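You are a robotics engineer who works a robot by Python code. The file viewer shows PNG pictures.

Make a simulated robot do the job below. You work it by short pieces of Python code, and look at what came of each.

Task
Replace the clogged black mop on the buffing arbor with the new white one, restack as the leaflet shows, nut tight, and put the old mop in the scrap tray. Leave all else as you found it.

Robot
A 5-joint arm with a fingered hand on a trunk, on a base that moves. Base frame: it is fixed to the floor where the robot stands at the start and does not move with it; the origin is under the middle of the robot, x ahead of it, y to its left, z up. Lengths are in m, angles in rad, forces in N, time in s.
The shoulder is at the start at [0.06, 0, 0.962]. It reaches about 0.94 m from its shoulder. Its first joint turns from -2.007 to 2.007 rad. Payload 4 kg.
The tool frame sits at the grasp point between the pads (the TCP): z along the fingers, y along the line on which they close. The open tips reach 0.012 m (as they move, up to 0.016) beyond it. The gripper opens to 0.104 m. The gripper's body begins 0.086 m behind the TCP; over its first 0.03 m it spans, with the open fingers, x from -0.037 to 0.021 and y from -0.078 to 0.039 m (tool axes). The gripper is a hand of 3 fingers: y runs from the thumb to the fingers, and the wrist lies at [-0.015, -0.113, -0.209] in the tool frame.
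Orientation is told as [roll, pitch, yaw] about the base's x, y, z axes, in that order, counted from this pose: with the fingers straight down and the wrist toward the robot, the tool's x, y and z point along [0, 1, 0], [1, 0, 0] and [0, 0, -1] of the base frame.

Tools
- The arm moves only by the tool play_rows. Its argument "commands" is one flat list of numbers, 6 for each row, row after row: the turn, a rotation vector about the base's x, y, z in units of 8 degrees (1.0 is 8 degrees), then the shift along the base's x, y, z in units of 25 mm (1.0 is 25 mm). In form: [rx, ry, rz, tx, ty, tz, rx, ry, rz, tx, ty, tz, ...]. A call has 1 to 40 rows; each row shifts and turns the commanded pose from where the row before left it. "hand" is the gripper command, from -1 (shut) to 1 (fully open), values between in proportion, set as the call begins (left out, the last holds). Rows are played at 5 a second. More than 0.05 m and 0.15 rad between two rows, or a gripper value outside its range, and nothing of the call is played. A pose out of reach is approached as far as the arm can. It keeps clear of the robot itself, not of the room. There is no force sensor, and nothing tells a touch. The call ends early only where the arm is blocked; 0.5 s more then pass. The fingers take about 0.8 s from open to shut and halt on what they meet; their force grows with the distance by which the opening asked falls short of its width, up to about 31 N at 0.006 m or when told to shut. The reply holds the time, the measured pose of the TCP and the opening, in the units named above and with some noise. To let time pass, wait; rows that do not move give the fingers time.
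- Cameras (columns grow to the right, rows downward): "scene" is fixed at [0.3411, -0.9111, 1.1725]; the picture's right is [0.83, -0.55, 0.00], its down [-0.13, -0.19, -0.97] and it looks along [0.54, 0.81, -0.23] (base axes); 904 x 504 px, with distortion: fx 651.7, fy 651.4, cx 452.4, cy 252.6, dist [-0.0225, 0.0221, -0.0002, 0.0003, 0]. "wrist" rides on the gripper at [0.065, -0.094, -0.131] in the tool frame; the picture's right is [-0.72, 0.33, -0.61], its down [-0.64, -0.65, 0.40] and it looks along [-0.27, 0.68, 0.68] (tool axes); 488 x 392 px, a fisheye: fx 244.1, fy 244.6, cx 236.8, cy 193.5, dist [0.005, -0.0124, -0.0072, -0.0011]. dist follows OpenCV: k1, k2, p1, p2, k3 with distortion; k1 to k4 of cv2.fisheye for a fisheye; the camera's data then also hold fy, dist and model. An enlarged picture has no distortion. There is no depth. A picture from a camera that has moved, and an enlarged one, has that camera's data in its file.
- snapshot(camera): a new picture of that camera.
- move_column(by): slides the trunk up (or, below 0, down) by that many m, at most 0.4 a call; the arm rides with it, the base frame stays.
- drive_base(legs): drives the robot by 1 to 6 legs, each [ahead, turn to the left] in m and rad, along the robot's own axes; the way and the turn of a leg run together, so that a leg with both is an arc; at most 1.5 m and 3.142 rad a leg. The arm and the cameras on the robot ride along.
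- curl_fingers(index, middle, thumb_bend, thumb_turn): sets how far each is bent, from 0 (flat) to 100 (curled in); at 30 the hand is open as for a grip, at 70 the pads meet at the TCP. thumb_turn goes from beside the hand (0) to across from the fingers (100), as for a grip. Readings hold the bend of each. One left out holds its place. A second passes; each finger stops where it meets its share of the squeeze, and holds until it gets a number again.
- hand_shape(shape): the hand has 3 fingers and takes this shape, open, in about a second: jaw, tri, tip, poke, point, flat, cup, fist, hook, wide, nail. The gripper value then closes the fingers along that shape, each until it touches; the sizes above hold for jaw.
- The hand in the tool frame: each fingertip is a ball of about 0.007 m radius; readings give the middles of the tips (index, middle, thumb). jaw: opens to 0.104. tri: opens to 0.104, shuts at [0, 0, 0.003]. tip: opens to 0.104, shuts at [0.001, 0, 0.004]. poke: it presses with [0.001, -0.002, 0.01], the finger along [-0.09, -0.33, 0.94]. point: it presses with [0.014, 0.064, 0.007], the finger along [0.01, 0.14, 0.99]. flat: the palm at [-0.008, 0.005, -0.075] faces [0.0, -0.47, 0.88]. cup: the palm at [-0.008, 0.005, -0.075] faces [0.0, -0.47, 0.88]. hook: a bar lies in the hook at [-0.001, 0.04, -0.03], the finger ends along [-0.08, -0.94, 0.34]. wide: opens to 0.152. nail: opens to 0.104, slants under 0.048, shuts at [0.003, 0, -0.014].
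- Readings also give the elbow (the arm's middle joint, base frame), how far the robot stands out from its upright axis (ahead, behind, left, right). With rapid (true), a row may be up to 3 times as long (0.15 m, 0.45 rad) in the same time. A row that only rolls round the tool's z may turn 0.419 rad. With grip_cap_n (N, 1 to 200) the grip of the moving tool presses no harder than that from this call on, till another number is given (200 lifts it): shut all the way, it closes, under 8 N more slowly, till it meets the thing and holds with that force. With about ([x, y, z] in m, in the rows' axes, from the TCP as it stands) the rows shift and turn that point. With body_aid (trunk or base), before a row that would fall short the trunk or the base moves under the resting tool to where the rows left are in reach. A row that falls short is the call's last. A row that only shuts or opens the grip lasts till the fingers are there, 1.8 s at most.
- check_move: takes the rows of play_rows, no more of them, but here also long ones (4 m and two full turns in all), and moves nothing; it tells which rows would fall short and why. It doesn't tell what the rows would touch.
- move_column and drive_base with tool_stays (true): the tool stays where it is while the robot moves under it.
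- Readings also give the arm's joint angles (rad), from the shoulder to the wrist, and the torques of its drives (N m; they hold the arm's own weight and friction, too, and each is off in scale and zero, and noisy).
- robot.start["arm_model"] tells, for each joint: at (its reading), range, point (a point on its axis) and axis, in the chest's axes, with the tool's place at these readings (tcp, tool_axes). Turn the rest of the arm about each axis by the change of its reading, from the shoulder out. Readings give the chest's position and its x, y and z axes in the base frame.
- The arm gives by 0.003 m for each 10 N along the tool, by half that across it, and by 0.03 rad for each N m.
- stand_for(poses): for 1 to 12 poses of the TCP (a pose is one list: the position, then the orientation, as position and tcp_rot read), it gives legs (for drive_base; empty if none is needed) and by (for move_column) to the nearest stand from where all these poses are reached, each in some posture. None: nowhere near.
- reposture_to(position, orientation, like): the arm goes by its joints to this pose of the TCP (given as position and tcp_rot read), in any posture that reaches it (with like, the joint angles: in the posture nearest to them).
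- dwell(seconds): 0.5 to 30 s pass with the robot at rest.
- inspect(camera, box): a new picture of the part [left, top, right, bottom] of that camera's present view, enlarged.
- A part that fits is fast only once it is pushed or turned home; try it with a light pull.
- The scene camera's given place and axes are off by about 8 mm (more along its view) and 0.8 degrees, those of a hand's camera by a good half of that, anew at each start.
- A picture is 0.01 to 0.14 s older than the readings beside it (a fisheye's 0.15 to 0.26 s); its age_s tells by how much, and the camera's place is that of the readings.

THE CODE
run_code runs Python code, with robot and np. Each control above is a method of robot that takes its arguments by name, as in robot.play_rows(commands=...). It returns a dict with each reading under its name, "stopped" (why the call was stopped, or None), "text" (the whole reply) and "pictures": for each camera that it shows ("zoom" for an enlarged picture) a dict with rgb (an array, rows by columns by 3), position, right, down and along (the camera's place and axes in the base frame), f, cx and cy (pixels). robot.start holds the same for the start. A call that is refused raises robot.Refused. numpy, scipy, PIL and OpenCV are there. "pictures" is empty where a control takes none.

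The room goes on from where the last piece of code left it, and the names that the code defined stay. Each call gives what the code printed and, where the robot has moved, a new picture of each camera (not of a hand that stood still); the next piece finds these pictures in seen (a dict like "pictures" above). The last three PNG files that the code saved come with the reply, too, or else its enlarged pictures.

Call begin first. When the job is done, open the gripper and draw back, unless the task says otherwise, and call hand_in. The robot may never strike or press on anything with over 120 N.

Request:
begin()

```text
The code runs in /workdir/runs/start0.
time: 0.0
position: [0.56, 0.3738, 1.0194]
tcp_rot: [0.01, -0.001, 0.606]
grip_width: 0.1037
shape: jaw
bend: [30.0, 30.0, 30.0, 97.0]
fingertips: [[0.0064, 0.0582, 0.0024], [-0.0111, 0.0587, 0.0031], [0.0, -0.059, 0.0017]]
joint angles: [-0.616, 0.361, 0.0, 1.419, 0.0, 0.714, 0.014]
joint torques: [0.43, -12.26, 0.37, -7.68, 0.04, -0.61, 0.08]
elbow: [0.183, 0.0888, 1.268]
trunk travel left (down, up): [-0.475, 0.515]
robot x, y, heading: [0.0001, -0.0057, -0.002]
stands out: [0.633, 0.286, 0.423, 0.326]
chest position: [0.0002, 0.0005, 0.962]
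chest axes: [[1.0, 0.0, 0.0], [0.0, 1.0, -0.0002], [0.0, 0.0002, 1.0]]
at 0 s; pictures: scene, wrist
```

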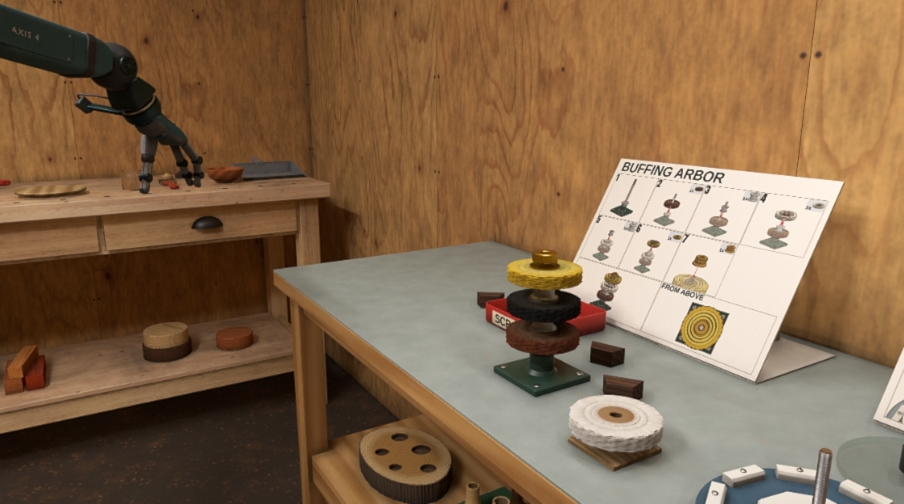

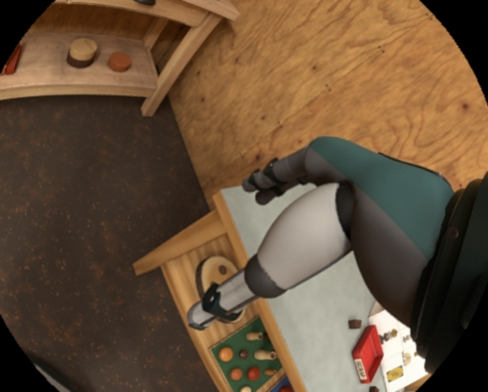

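```python
from PIL import Image
import json
def save(p,name):
    Image.fromarray(np.asarray(p['rgb']).astype('uint8')).save(name)
print({k:v for k,v in robot.start.items() if k not in('pictures','text')})
r=robot.inspect(camera='scene',box=[570,150,850,390]);save(r['pictures']['zoom'],'a.png')
print({k:v for k,v in r['pictures']['zoom'].items() if k!='rgb'}, r['pictures']['zoom']['rgb'].shape)
r=robot.inspect(camera='scene',box=[465,235,645,405]);save(r['pictures']['zoom'],'b.png')
r=robot.inspect(camera='scene',box=[550,360,700,480]);save(r['pictures']['zoom'],'c.png')
```

```text
{'stopped': None, 'time': 0.0, 'position': [0.56, 0.3738, 1.0194], 'tcp_rot': [0.01, -0.001, 0.606], 'grip_width': 0.1037, 'shape': 'jaw', 'bend': [30.0, 30.0, 30.0, 97.0], 'fingertips': [[0.0064, 0.0582, 0.0024], [-0.0111, 0.0587, 0.0031], [0.0, -0.059, 0.0017]], 'joint angles': [-0.616, 0.361, 0.0, 1.419, 0.0, 0.714, 0.014], 'joint torques': [0.43, -12.26, 0.37, -7.68, 0.04, -0.61, 0.08], 'elbow': [0.183, 0.0888, 1.268], 'trunk travel left (down, up)': [-0.475, 0.515], 'robot x, y, heading': [0.0001, -0.0057, -0.002], 'stands out': [0.633, 0.286, 0.423, 0.326], 'chest position': [0.0002, 0.0005, 0.962], 'chest axes': [[1.0, 0.0, 0.0], [0.0, 1.0, -0.0002], [0.0, 0.0002, 1.0]], 'arm_model': {'at': [-0.61697, 0.36198, 0.0, 1.41948, 0.0, 0.71436, 0.01379], 'range': [[-1.95477, 1.95477], [-0.31416, 2.70526], [0.0, 0.0], [0.03491, 2.56563], [0.0, 0.0], [-2.00713, 2.00713], [-3.00197, 3.00197]], 'point': [[0.06, -0.0001, -0.0999], [0.06, -0.0002, 0.0001], [0.0894, 0.0207, 0.0953], [0.1865, 0.0895, 0.3042], [0.2834, 0.1582, 0.3171], [0.4757, 0.2947, 0.2667], [0.5101, 0.3191, 0.2108]], 'axis': [[0.0, 0.0002, -1.0], [-0.5785, 0.8157, 0.0001], [0.0, 0.0, 0.0], [-0.5785, 0.8157, 0.0001], [0.0, 0.0, 0.0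], [-0.5785, 0.8157, 0.0001], [0.491, 0.3483, -0.7985]], 'slides': [False, False, False, False, False, False, False], 'tcp': [0.5594, 0.3732, 0.0576], 'tool_axes': [[-0.5695, 0.8219, 0.0084], [0.822, 0.5695, 0.0001], [-0.0047, 0.007, -1.0]]}}
{'position': array([ 0.3411, -0.9111,  1.1725]), 'right': array([ 0.8344, -0.5511,  0.    ]), 'down': array([-0.1259, -0.1907, -0.9735]), 'along': array([ 0.5365,  0.8124, -0.2285]), 'f': 1367.7, 'cx': -55.6, 'cy': 216.3, 'age_s': 0.044} (506, 904, 3)
at 0 s; pictures: a.png, b.png, c.png
```

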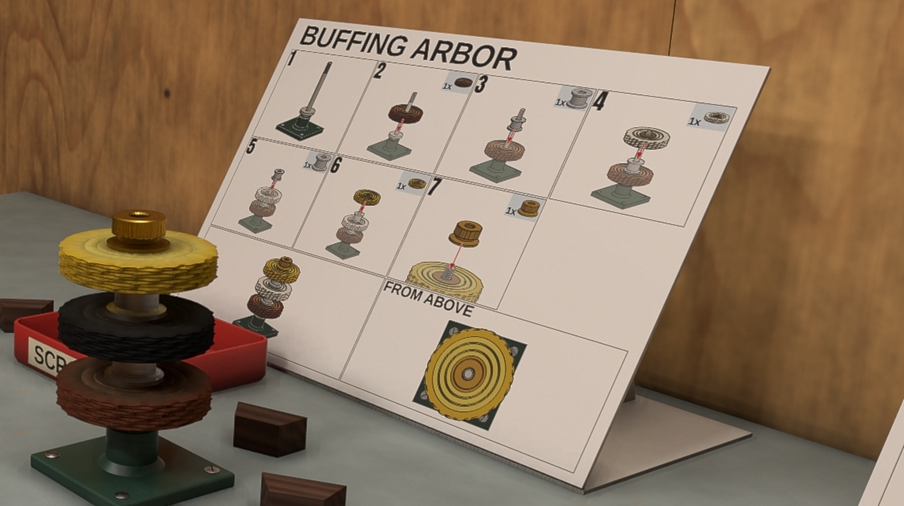

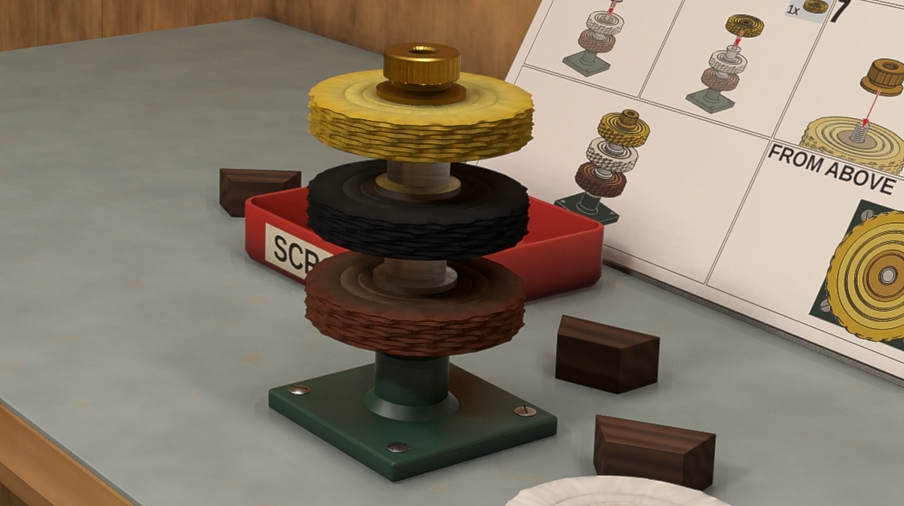

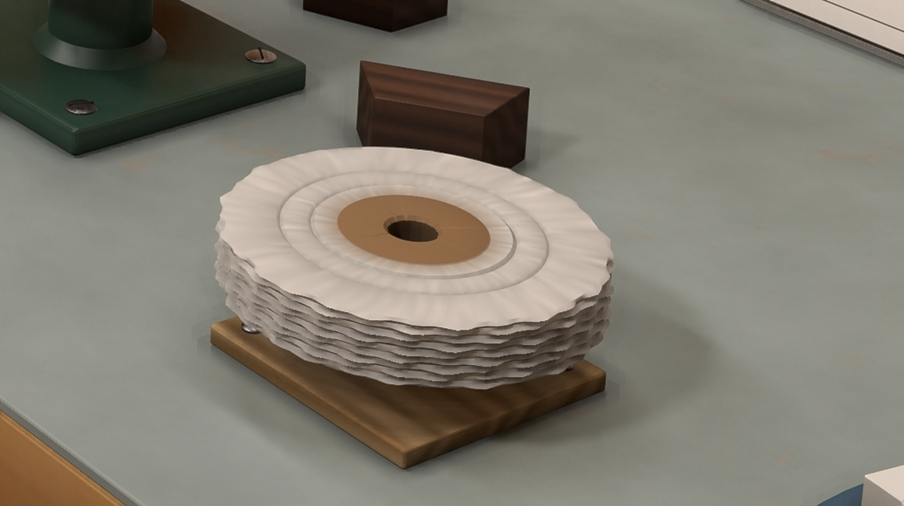

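```python
r=robot.inspect(camera='scene',box=[600,165,740,245]);save(r['pictures']['zoom'],'a.png')
r=robot.inspect(camera='scene',box=[700,180,840,260]);save(r['pictures']['zoom'],'b.png')
r=robot.inspect(camera='scene',box=[580,220,745,315]);save(r['pictures']['zoom'],'c.png')
print(robot.start['text'])
```

```text
time: 0.0
position: [0.56, 0.3738, 1.0194]
tcp_rot: [0.01, -0.001, 0.606]
grip_width: 0.1037
shape: jaw
bend: [30.0, 30.0, 30.0, 97.0]
fingertips: [[0.0064, 0.0582, 0.0024], [-0.0111, 0.0587, 0.0031], [0.0, -0.059, 0.0017]]
joint angles: [-0.616, 0.361, 0.0, 1.419, 0.0, 0.714, 0.014]
joint torques: [0.43, -12.26, 0.37, -7.68, 0.04, -0.61, 0.08]
elbow: [0.183, 0.0888, 1.268]
trunk travel left (down, up): [-0.475, 0.515]
robot x, y, heading: [0.0001, -0.0057, -0.002]
stands out: [0.633, 0.286, 0.423, 0.326]
chest position: [0.0002, 0.0005, 0.962]
chest axes: [[1.0, 0.0, 0.0], [0.0, 1.0, -0.0002], [0.0, 0.0002, 1.0]]
at 0 s; pictures: a.png, b.png, c.png
```

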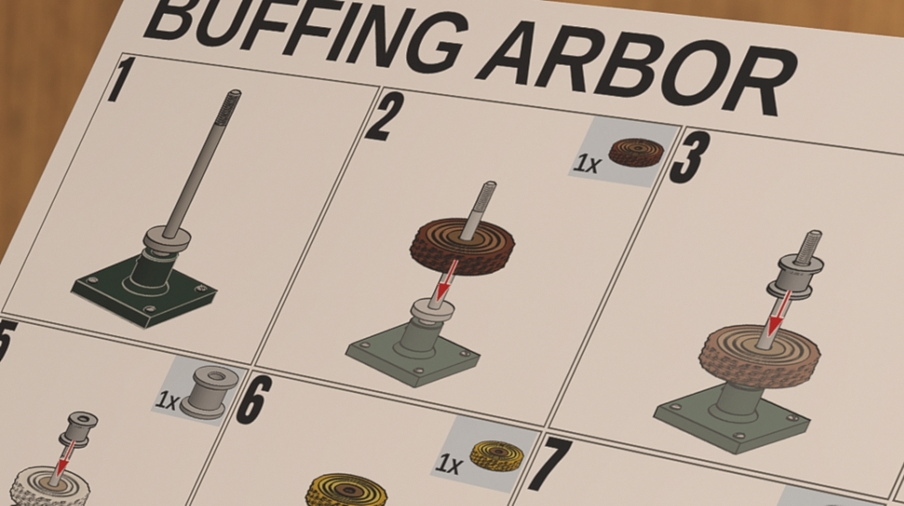

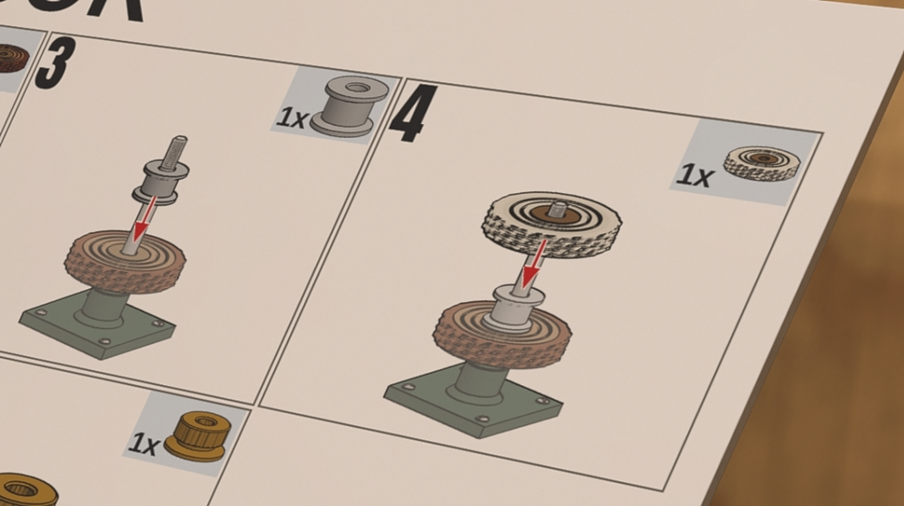

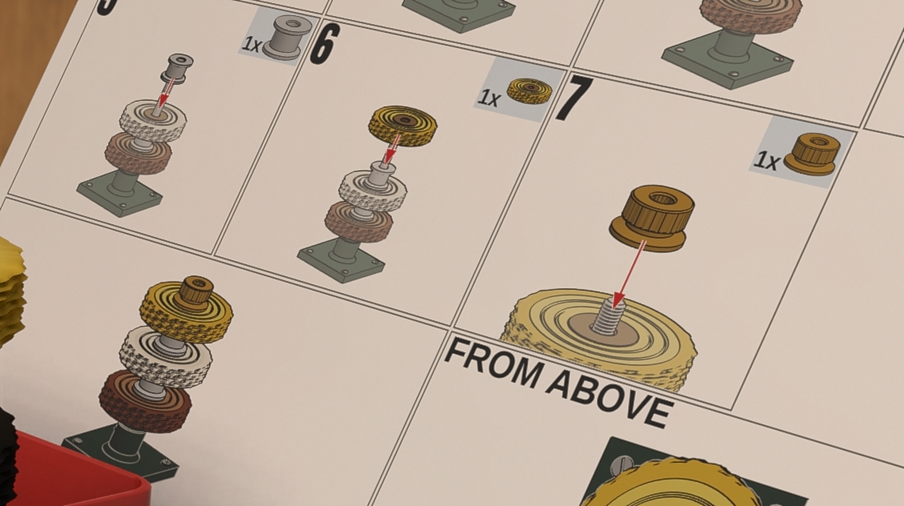

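```python
import time, cv2
from scipy.spatial.transform import Rotation as Rot
np.set_printoptions(precision=4,suppress=True,linewidth=160)
def ray(p,u,v):
    f=p['f'];fy=p.get('fy',f)
    K=np.array([[f,0,p['cx']],[0,fy,p['cy']],[0,0,1.]])
    pt=np.array([[[u,v]]],float)
    if p.get('dist') is not None and len(p['dist'])==4:
        xd=(u-p['cx'])/f;yd=(v-p['cy'])/fy;td=np.hypot(xd,yd);k=p['dist'];t=td
        for i in range(20):
            t=td/(1+k[0]*t**2+k[1]*t**4+k[2]*t**6+k[3]*t**8)
        s=np.sin(t)/max(td,1e-9);c=np.array([xd*s,yd*s,np.cos(t)])
    elif p.get('dist') is not None:
        x,y=cv2.undistortPoints(pt,K,np.array(p['dist'],float))[0,0];c=np.array([x,y,1])
    else:
        c=np.array([(u-p['cx'])/f,(v-p['cy'])/fy,1])
    d=c[0]*np.array(p['right'])+c[1]*np.array(p['down'])+c[2]*np.array(p['along'])
    return np.array(p['position'],float),d/np.linalg.norm(d)
def proj(p,X):
    X=np.array(X,float)-np.array(p['position'])
    c=np.array([X@p['right'],X@p['down'],X@p['along']])
    f=p['f'];fy=p.get('fy',f)
    if p.get('dist') is not None and len(p['dist'])==4:
        r=np.hypot(c[0],c[1]);t=np.arctan2(r,c[2]);k=p['dist'];td=t*(1+k[0]*t**2+k[1]*t**4+k[2]*t**6+k[3]*t**8)
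        return np.array([p['cx']+f*td*c[0]/r,p['cy']+fy*td*c[1]/r])
    x,y=c[0]/c[2],c[1]/c[2]
    if p.get('dist') is not None:
        k1,k2,p1,p2,k3=p['dist'];r2=x*x+y*y;s=1+k1*r2+k2*r2*r2+k3*r2**3
        x,y=x*s+2*p1*x*y+p2*(r2+2*x*x),y*s+p1*(r2+2*y*y)+2*p2*x*y
    return np.array([p['cx']+f*x,p['cy']+fy*y])
def tri(rays):
    A=np.zeros((3,3));b=np.zeros(3)
    for o,d in rays:
        M=np.eye(3)-np.outer(d,d);A+=M;b+=M@o
    X=np.linalg.solve(A,b)
    return X,[np.linalg.norm((np.eye(3)-np.outer(d,d))@(X-o)) for o,d in rays]
def onz(p,u,v,z):
    o,d=ray(p,u,v);return o+d*(z-o[2])/d[2]
S0=robot.start['pictures']['scene'];W0=robot.start['pictures']['wrist']
print({k:v for k,v in W0.items() if k!='rgb'})
print(tri([ray(S0,275,270),ray(W0,220,190)]))
print(tri([ray(S0,490,298),ray(W0,355,324)]))
```

```text
{'position': array([0.4463, 0.3739, 1.1499]), 'right': array([ 0.6815, -0.4096,  0.6064]), 'down': array([-0.1736, -0.8955, -0.4096]), 'along': array([ 0.7109,  0.1739, -0.6815]), 'f': 244.1, 'cx': 236.8, 'cy': 193.5, 'fy': 244.6, 'dist': array([ 0.005 , -0.0124, -0.0072, -0.0011]), 'model': 'fisheye', 'age_s': 0.2}
(array([0.7805, 0.4799, 0.7988]), [np.float64(0.005937767346678197), np.float64(0.005937767346678196)])
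(array([1.0223, 0.    , 0.8163]), [np.float64(0.004993425451320778), np.float64(0.004993425451320951)])
at 0 s; pictures: none, as the robot has not moved
```

```python
for n,(u,v) in dict(corner=(275,270),corner2=(490,241),edge=(575,503),base_near=(534,396),base_l=(495,374),base_r=(590,381),wood_near=(615,470),wood_l=(569,442),wood_r=(661,454),tray_l=(486,322),tray_r=(605,328),leaf_r=(756,382),leaf_l=(605,322),blk1=(607,365),blk2=(622,399),rod=(820,503),blue=(697,500),dish=(870,470)).items():
    print(n,onz(S0,u,v,0.80))
b=(onz(S0,495,374,.8)+onz(S0,590,381,.8))/2;print(b)
for z in np.arange(.8,1.0,.02):print(z,proj(S0,[b[0],b[1],z]))
```

```text
corner [0.7883 0.4901 0.8   ]
corner2 [1.3764 0.4719 0.8   ]
edge [ 0.7391 -0.5196  0.8   ]
base_near [ 0.8567 -0.3216  0.8   ]
base_l [ 0.8567 -0.2382  0.8   ]
base_r [ 0.9503 -0.3283  0.8   ]
wood_near [ 0.8135 -0.5009  0.8   ]
wood_l [ 0.8134 -0.4326  0.8   ]
wood_r [ 0.8784 -0.5066  0.8   ]
tray_l [ 0.9758 -0.0549  0.8   ]
tray_r [ 1.1241 -0.1897  0.8   ]
leaf_r [ 1.1356 -0.4559  0.8   ]
leaf_l [ 1.1466 -0.1682  0.8   ]
blk1 [ 1.0105 -0.3023  0.8   ]
blk2 [ 0.9448 -0.3906  0.8   ]
rod [ 0.9329 -0.6487  0.8   ]
blue [ 0.8396 -0.5809  0.8   ]
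dish [ 1.0332 -0.6472  0.8   ]
[ 0.9035 -0.2833  0.8   ]
0.8 [541.8783 377.4436]
0.8200000000000001 [542.3492 363.9048]
0.8400000000000001 [542.8239 350.2205]
0.8600000000000001 [543.3023 336.389 ]
0.8800000000000001 [543.7843 322.4087]
0.9000000000000001 [544.27   308.2779]
0.9200000000000002 [544.7591 293.9949]
0.9400000000000002 [545.2518 279.558 ]
0.9600000000000002 [545.7479 264.9658]
0.9800000000000002 [546.2476 250.2167]
at 0 s; pictures: none, as the robot has not moved
```

```python
def show(r,keys=('stopped','time','position','tcp_rot','grip_width','bend','joint angles','joint torques','chest position','robot x, y, heading')):
    print({k:r.get(k) for k in keys})
r=robot.move_column(by=0.15);show(r)
r=robot.drive_base(legs=[[0,-0.75],[0.41,0],[0,0.75]]);print(r['text'])
```

```text
{'stopped': None, 'time': 2.4, 'position': [0.5592, 0.3734, 1.1684], 'tcp_rot': [0.008, -0.001, 0.606], 'grip_width': 0.1037, 'bend': [30.0, 30.0, 30.0, 97.0], 'joint angles': [-0.616, 0.363, 0.0, 1.417, 0.0, 0.716, 0.014], 'joint torques': [0.28, -12.86, 0.21, -7.73, -0.04, -0.49, 0.08], 'chest position': [0.0004, 0.0008, 1.111], 'robot x, y, heading': [0.0001, -0.0057, -0.002]}
time: 9.0
position: [0.8409, 0.1128, 1.1689]
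tcp_rot: [0.006, 0.001, 0.638]
grip_width: 0.1037
shape: jaw
bend: [30.0, 30.0, 30.0, 97.0]
fingertips: [[0.0064, 0.0582, 0.0024], [-0.0111, 0.0587, 0.0031], [0.0, -0.059, 0.0017]]
joint angles: [-0.616, 0.361, 0.0, 1.417, 0.0, 0.716, 0.012]
joint torques: [-0.42, -11.76, 0.16, -7.42, 0.11, -0.63, 0.11]
elbow: [0.4757, -0.1791, 1.4158]
trunk travel left (down, up): [-0.624, 0.366]
robot x, y, heading: [0.2918, -0.2744, 0.034]
stands out: [0.634, 0.286, 0.422, 0.326]
chest position: [0.2927, -0.275, 1.111]
chest axes: [[0.9995, 0.0306, -0.0001], [-0.0306, 0.9995, 0.0], [0.0001, 0.0, 1.0]]
at 9 s; pictures: scene, wrist
```

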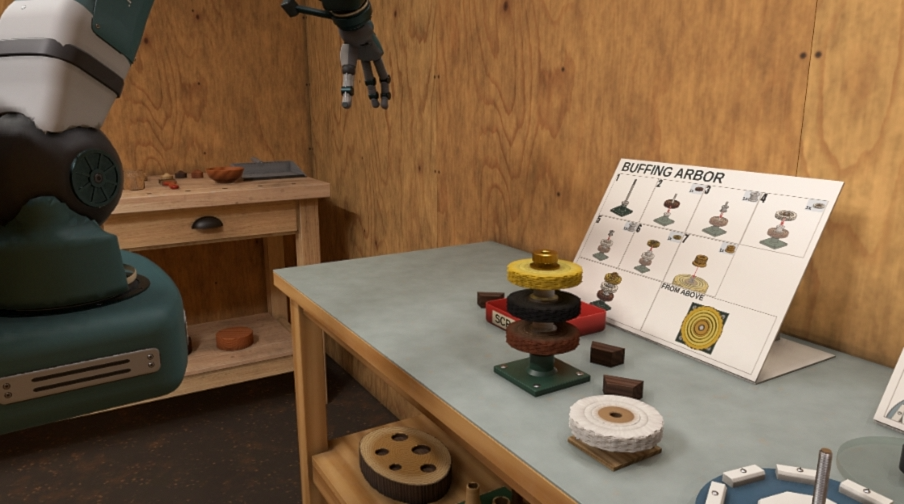

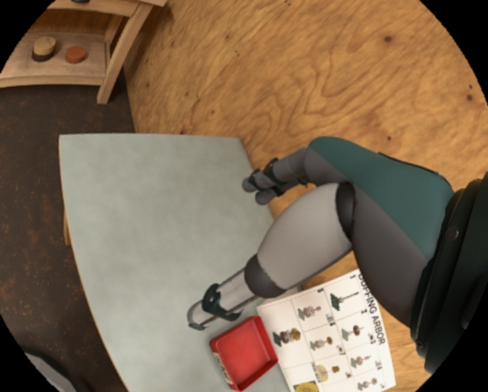

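```python
from scipy.optimize import least_squares
AM=robot.start['arm_model']
R0=np.array([[0,1,0],[1,0,0],[0,0,-1.]]).T
def rpy2R(rpy): return Rot.from_euler('xyz',rpy).as_matrix()@R0
def R2rpy(R): return Rot.from_matrix(R@R0.T).as_euler('xyz')
def orth(M):
    U,_,V=np.linalg.svd(M);return U@V
TA=orth(np.array(AM['tool_axes']).T)
def fk(q,cp,ca):
    R=np.eye(3);t=np.zeros(3)
    for i in (0,1,3,5,6):
        a=np.array(AM['axis'][i]);a=a/np.linalg.norm(a);p=np.array(AM['point'][i])
        Ri=Rot.from_rotvec(a*(q[i]-AM['at'][i])).as_matrix()
        t=R@(p-Ri@p)+t;R=R@Ri
    C=orth(np.array(ca).T)
    return np.array(cp)+C@(R@np.array(AM['tcp'])+t),C@R@TA
ST={'r':r}
def fkr(r): return fk(r['joint angles'],r['chest position'],r['chest axes'])
P,R=fkr(r);print(P,R2rpy(R))
SUM0=2.4958
def ik(P,dth=0.,roll=0.,r=None):
    r=r or ST['r']
    def mk(x): return [x[0],x[1],0,x[2],0,SUM0+dth-x[1]-x[2],roll]
    s=least_squares(lambda x:fk(mk(x),r['chest position'],r['chest axes'])[0]-P,[0,0.4,1.4],xtol=1e-10)
    q=mk(s.x);return np.array(q),fk(q,r['chest position'],r['chest axes'])[1],np.linalg.norm(s.fun)
print(ik(np.array([0.9,-0.283,1.0])))
print(R2rpy(ik(np.array([0.9,-0.283,1.0]))[1]))
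CMD={'P':np.array(r['position']),'R':rpy2R(r['tcp_rot']),'dth':0.,'roll':0.012}
def rows_for(poses,P=None,R=None):
    P=CMD['P'] if P is None else P;R=CMD['R'] if R is None else R
    out=[]
    for Pn,Rn in poses:
        rv=Rot.from_matrix(Rn@R.T).as_rotvec()
        out+=list(rv/np.radians(8))+list((Pn-P)/0.025);P,R=Pn,Rn
    return [float(x) for x in out]
def path(P,dth=None,roll=None,step=0.02,astep=0.1,n=None):
    P=np.array(P,float);dth=CMD['dth'] if dth is None else dth;roll=CMD['roll'] if roll is None else roll
    n=n or int(max(1,np.ceil(np.linalg.norm(P-CMD['P'])/step),np.ceil((abs(dth-CMD['dth'])+abs(roll-CMD['roll']))/astep)))
    out=[]
    for s in np.arange(1,n+1)/n:
        Pi=CMD['P']+s*(P-CMD['P']);d=CMD['dth']+s*(dth-CMD['dth']);ro=CMD['roll']+s*(roll-CMD['roll'])
        q,Ri,e=ik(Pi,d,ro);assert e<1e-4,('unreachable',Pi)
        out.append((Pi,Ri,d,ro))
    return out
pp=path([0.80,-0.15,1.15],0,0)
print(robot.check_move(commands=rows_for([(a,b) for a,b,_,_ in pp]))['text'])
```

```text
[0.841  0.1147 1.1701] [ 0.0074 -0.0019  0.637 ]
(array([0.0759, 0.3319, 0.    , 1.9753, 0.    , 0.1887, 0.    ]), array([[ 0.0454,  0.999 , -0.    ],
       [ 0.999 , -0.0454,  0.0001],
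       [ 0.0001, -0.0001, -1.    ]]), np.float64(6.909916923636919e-10))
[ 0.0001  0.0001 -0.0454]
every row is in reach
fingertips at the last pose, as now bent (base frame): [[0.855, -0.13, 1.148], [0.86, -0.146, 1.147], [0.742, -0.163, 1.149]]
at 9 s; pictures: scene, wrist
```

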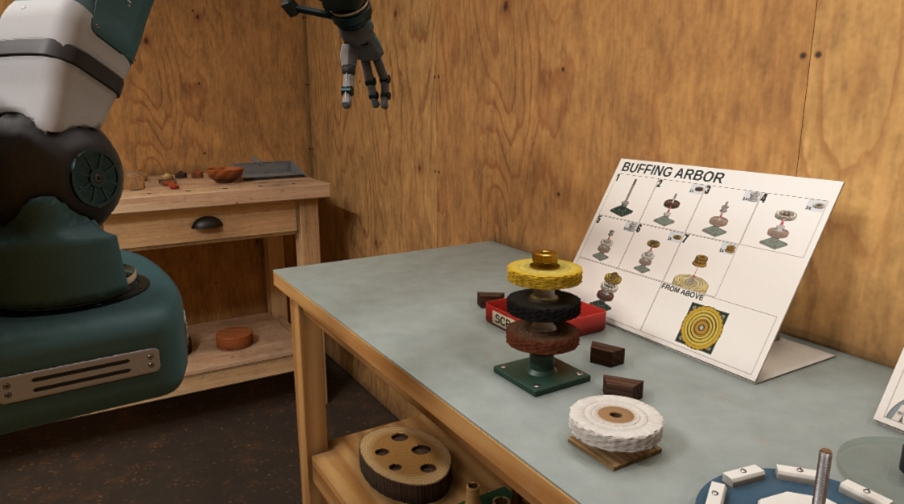

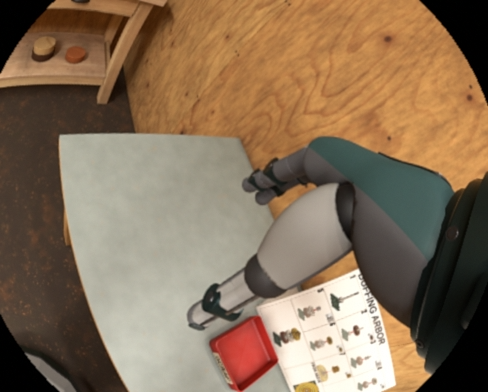

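```python
LOG=[]
def play(pp,hold=0,**kw):
    r=None
    pp=list(pp)+[pp[-1]]*hold
    for i in range(0,len(pp),40):
        ch=pp[i:i+40]
        r=robot.play_rows(commands=rows_for([(a,b) for a,b,_,_ in ch]),**kw)
        ST['r']=r
        CMD.update(P=ch[-1][0],R=ch[-1][1],dth=ch[-1][2],roll=ch[-1][3])
        LOG.append((dict(CMD),{k:v for k,v in r.items() if k not in('pictures',)}))
        if r['stopped']:
            print('STOPPED',r['stopped']);print(r['text']);break
    return r
def rep(r=None):
    r=r or ST['r']
    e=np.array(r['position'])-CMD['P'];er=Rot.from_matrix(rpy2R(r['tcp_rot'])@CMD['R'].T).as_rotvec()
    print('t',r['time'],'pos',r['position'],'err mm',np.round(e*1000,1),'rot err',np.round(er,3),'w',r['grip_width'],'bend',r['bend'],'tq',r['joint torques'],'cz',r['chest position'][2])
def go(P,dth=None,roll=None,step=0.02,astep=0.1,n=None,hold=0,quiet=False,**kw):
    r=play(path(P,dth,roll,step,astep,n),hold=hold,**kw)
    if not quiet: rep(r)
    return r
r=go([0.80,-0.15,1.15],0,0);print(r['text']);print(r['pictures'].keys())
```

```text
t 12.8 pos [0.7998, -0.1519, 1.1508] err mm [-0.2 -1.9  0.8] rot err [ 0.002  0.    -0.005] w 0.1037 bend [30.0, 30.0, 30.0, 97.0] tq [0.41, -5.62, 0.07, -7.67, 0.07, -0.65, 0.01] cz 1.111
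time: 12.8
position: [0.7998, -0.1519, 1.1508]
tcp_rot: [0.002, 0.0, 0.231]
grip_width: 0.1037
shape: jaw
bend: [30.0, 30.0, 30.0, 97.0]
fingertips: [[0.0064, 0.0582, 0.0024], [-0.0111, 0.0587, 0.0031], [0.0, -0.059, 0.0017]]
joint angles: [-0.206, -0.091, 0.0, 2.026, 0.0, 0.559, 0.003]
joint torques: [0.41, -5.62, 0.07, -7.67, 0.07, -0.65, 0.01]
elbow: [0.3584, -0.2737, 1.452]
joints allow a turn about the tool's z of: [0.0, 0.0]
trunk travel left (down, up): [-0.624, 0.366]
robot x, y, heading: [0.2918, -0.2744, 0.033]
stands out: [0.59, 0.286, 0.326, 0.326]
chest position: [0.2927, -0.2749, 1.111]
chest axes: [[0.9996, 0.0294, 0.0], [-0.0294, 0.9996, -0.0001], [0.0, 0.0001, 1.0]]
dict_keys([])
at 13 s; pictures: scene, wrist
```

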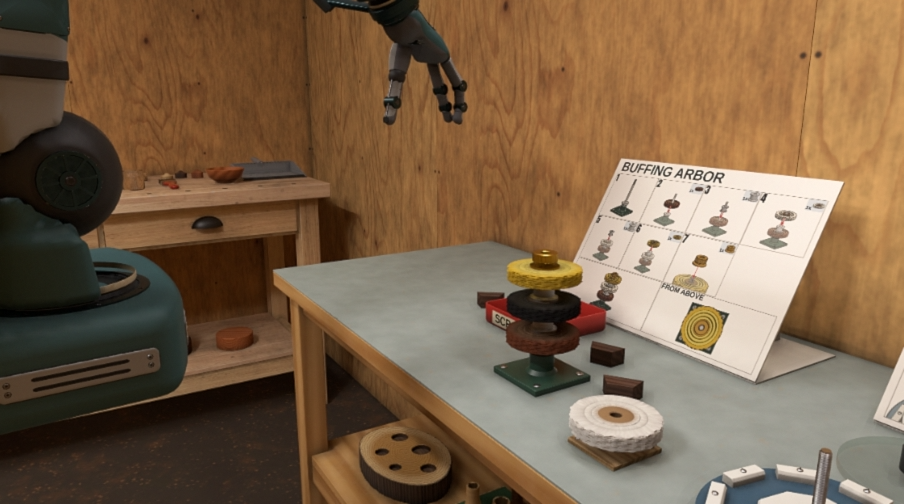

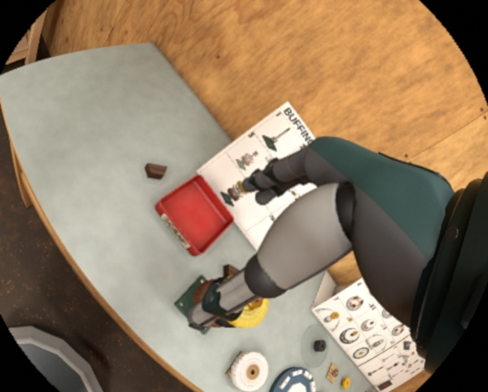

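```python
r=go([0.86,-0.33,1.10],0,0)
for i in range(4):
    s=robot.snapshot(camera='wrist');p=s['pictures']['wrist'];print(s.get('position'),s.get('tcp_rot'),p['position'],p['along'],p['age_s'])
print(s['text'])
def zoom(cam,X,half,name=None,p=None):
    p=p or (S0 if cam=='scene' else robot.snapshot(camera='wrist')['pictures']['wrist'])
    u,v=proj(p,X);H,W=p['rgb'].shape[:2];hv=half*H/W
    u=min(max(u,half),W-half);v=min(max(v,hv),H-hv)
    z=robot.inspect(camera=cam,box=[int(round(u-half)),int(round(v-hv)),int(round(u+half)),int(round(v+hv))])['pictures']['zoom']
    if name: save(z,name)
    return z
z=zoom('wrist',[0.9,-0.283,0.95],70,'a.png');print({k:v for k,v in z.items() if k!='rgb'},z['rgb'].shape)
z=zoom('wrist',[0.846,-0.47,0.83],50,'b.png')
z=zoom('scene',[0.86,-0.33,1.14],110,'c.png')
```

```text
t 15.3 pos [0.8593, -0.3289, 1.1003] err mm [-0.7  1.1  0.3] rot err [ 0.003 -0.    -0.001] w 0.1037 bend [30.0, 30.0, 30.0, 97.0] tq [0.19, -8.53, -0.4, -7.04, 0.08, -0.57, 0.14] cz 1.111
None None [ 0.7769 -0.2521  1.2303] [ 0.6386 -0.3594 -0.6805] 0.211
None None [ 0.7769 -0.2521  1.2303] [ 0.6386 -0.3594 -0.6805] 0.211
None None [ 0.7769 -0.2521  1.2303] [ 0.6386 -0.3594 -0.6805] 0.211
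None None [ 0.7769 -0.2521  1.2303] [ 0.6386 -0.3594 -0.6805] 0.211
taken
{'position': array([ 0.7769, -0.2521,  1.2303]), 'right': array([ 0.2227, -0.7601,  0.6105]), 'down': array([-0.7366, -0.5414, -0.4054]), 'along': array([ 0.6386, -0.3594, -0.6805]), 'f': 639.6, 'cx': 564.0, 'cy': 133.3, 'age_s': 0.211} (488, 488, 3)
at 15 s; pictures: scene, wrist, a.png, b.png, c.png
```

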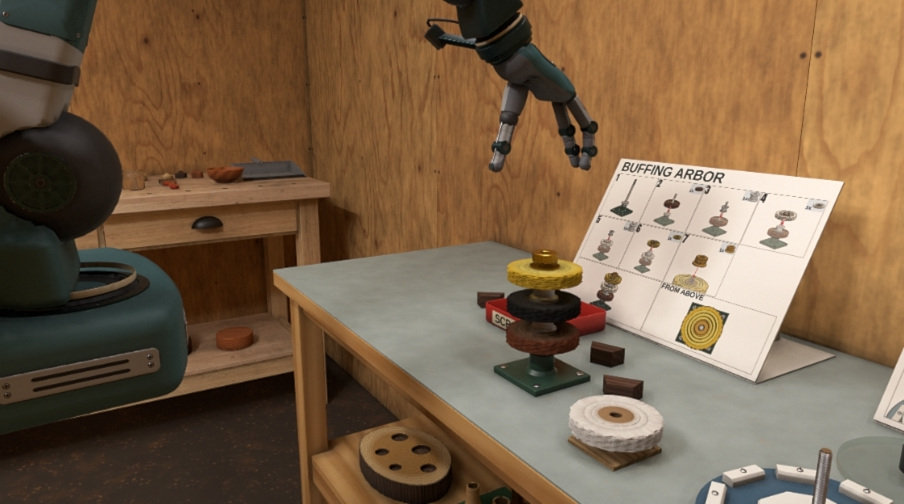

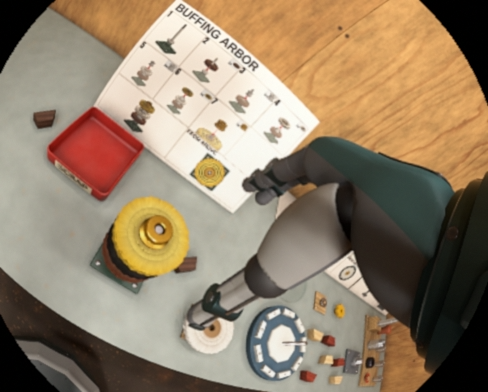

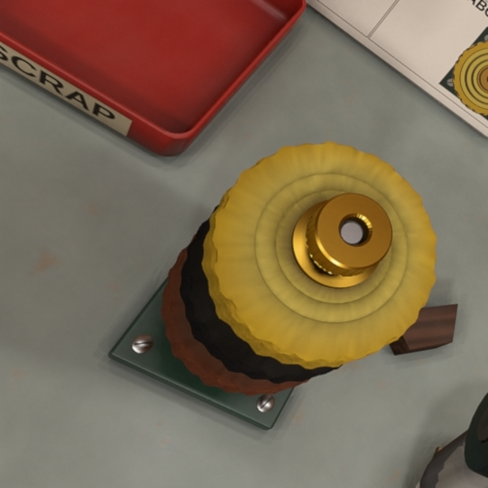

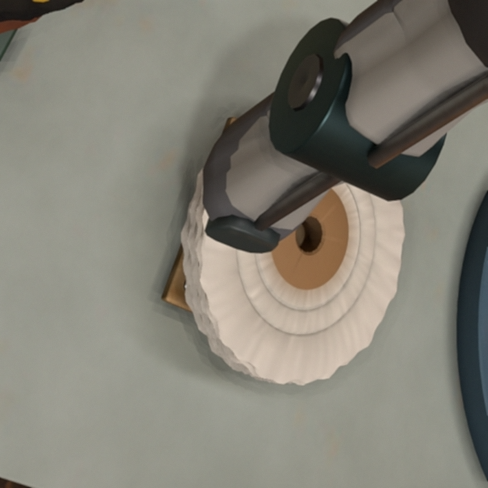

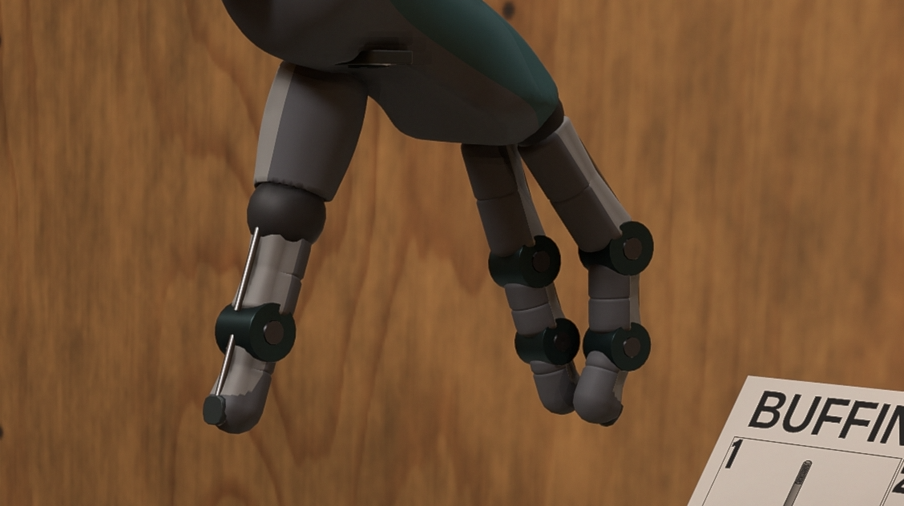

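```python
def zoomw(X,half,p,name=None):
    u,v=proj(p,X);H,W=p['rgb'].shape[:2]
    if not(0<u<W and 0<v<H): return None
    u=min(max(u,half),W-half);v=min(max(v,half),H-half)
    z=robot.inspect(camera='wrist',box=[int(round(u-half)),int(round(v-half)),int(round(u+half)),int(round(v+half))])['pictures']['zoom']
    if name: save(z,name)
    return z
VIEWS=[]
def collect():
    r=robot.dwell(seconds=0.6);ST['r']=r
    p=robot.snapshot(camera='wrist')['pictures']['wrist']
    v={'r':r,'full':p,'cmd':dict(CMD)}
    for n,X,h in (('nut',[0.9,-0.283,0.97],42),('white',[0.846,-0.47,0.83],42),('l1',[1.19,-0.23,0.93],50),('l2',[1.17,-0.37,0.88],50),('tray',[1.03,-0.15,0.81],55)):
        v[n]=zoomw(X,h,p)
    v['sc']=zoom('scene',np.array(r['position']),80)
    VIEWS.append(v)
collect()
for P,d,ro in (([0.90,-0.283,1.04],0,0),([0.95,-0.38,1.08],0.4,0),([0.86,-0.33,1.07],0.3,-0.7),([0.84,-0.45,1.06],0,0),([0.84,-0.30,1.07],0,0.5),([0.84,-0.20,1.07],0.64,0.3),([0.95,-0.22,1.08],-0.2,-0.3)):
    go(P,d,ro,step=0.025);collect()
def sheet(ims,name,cols=4,size=None):
    size=size or (488,488)
    W=Image.new('RGB',(size[0]*cols,size[1]*((len(ims)+cols-1)//cols)))
    for i,p in enumerate(ims):
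        if p is None: continue
        im=Image.fromarray(np.asarray(p['rgb'] if isinstance(p,dict) else p).astype('uint8'))
        if im.size[0]>size[0]: im=im.resize((size[0],int(im.size[1]*size[0]/im.size[0])),Image.LANCZOS)
        W.paste(im,((i%cols)*size[0],(i//cols)*size[1]))
    W.save(name)
sheet([v['full'] for v in VIEWS],'a.png',size=(488,392));sheet([v['nut'] for v in VIEWS],'b.png');sheet([v['white'] for v in VIEWS],'c.png')
```

```text
t 17.1 pos [0.9017, -0.2822, 1.0411] err mm [1.7 0.8 1.1] rot err [-0.    -0.002 -0.001] w 0.1037 bend [30.0, 30.0, 30.0, 97.0] tq [-0.47, -10.28, 0.55, -5.87, 0.05, -0.53, 0.04] cz 1.111
t 19.1 pos [0.9517, -0.3812, 1.0824] err mm [ 1.7 -1.2  2.4] rot err [-0.     0.003  0.001] w 0.104 bend [30.0, 30.0, 30.0, 97.0] tq [0.8, -15.48, 0.08, -6.59, 0.07, -0.15, 0.12] cz 1.111
t 21.7 pos [0.8624, -0.3327, 1.0715] err mm [ 2.4 -2.7  1.5] rot err [ 0.001 -0.001 -0.004] w 0.104 bend [30.0, 30.0, 30.0, 97.0] tq [0.14, -10.98, 0.12, -6.46, 0.06, -0.18, 0.18] cz 1.111
t 25.4 pos [0.8394, -0.4483, 1.0616] err mm [-0.6  1.7  1.6] rot err [ 0.002 -0.003  0.002] w 0.104 bend [30.0, 30.0, 30.0, 97.0] tq [-0.15, -8.95, 0.07, -6.5, 0.03, -0.56, 0.04] cz 1.111
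t 27.9 pos [0.8412, -0.2995, 1.0696] err mm [ 1.2  0.5 -0.4] rot err [ 0.    -0.002  0.004] w 0.104 bend [30.0, 30.0, 30.0, 97.0] tq [-0.65, -7.78, 0.18, -7.17, 0.03, -0.62, 0.07] cz 1.111
t 30.9 pos [0.8401, -0.1998, 1.0719] err mm [0.1 0.2 1.9] rot err [ 0.001  0.004 -0.002] w 0.104 bend [30.0, 30.0, 30.0, 97.0] tq [0.99, -12.51, 0.15, -6.61, 0.03, -0.12, 0.13] cz 1.111
t 34.8 pos [0.9489, -0.2203, 1.0827] err mm [-1.1 -0.3  2.7] rot err [ 0. -0. -0.] w 0.104 bend [30.0, 30.0, 30.0, 97.0] tq [-1.23, -10.33, -0.51, -6.38, 0.01, -0.74, 0.06] cz 1.111
at 35 s; pictures: scene, wrist, a.png, b.png, c.png
```

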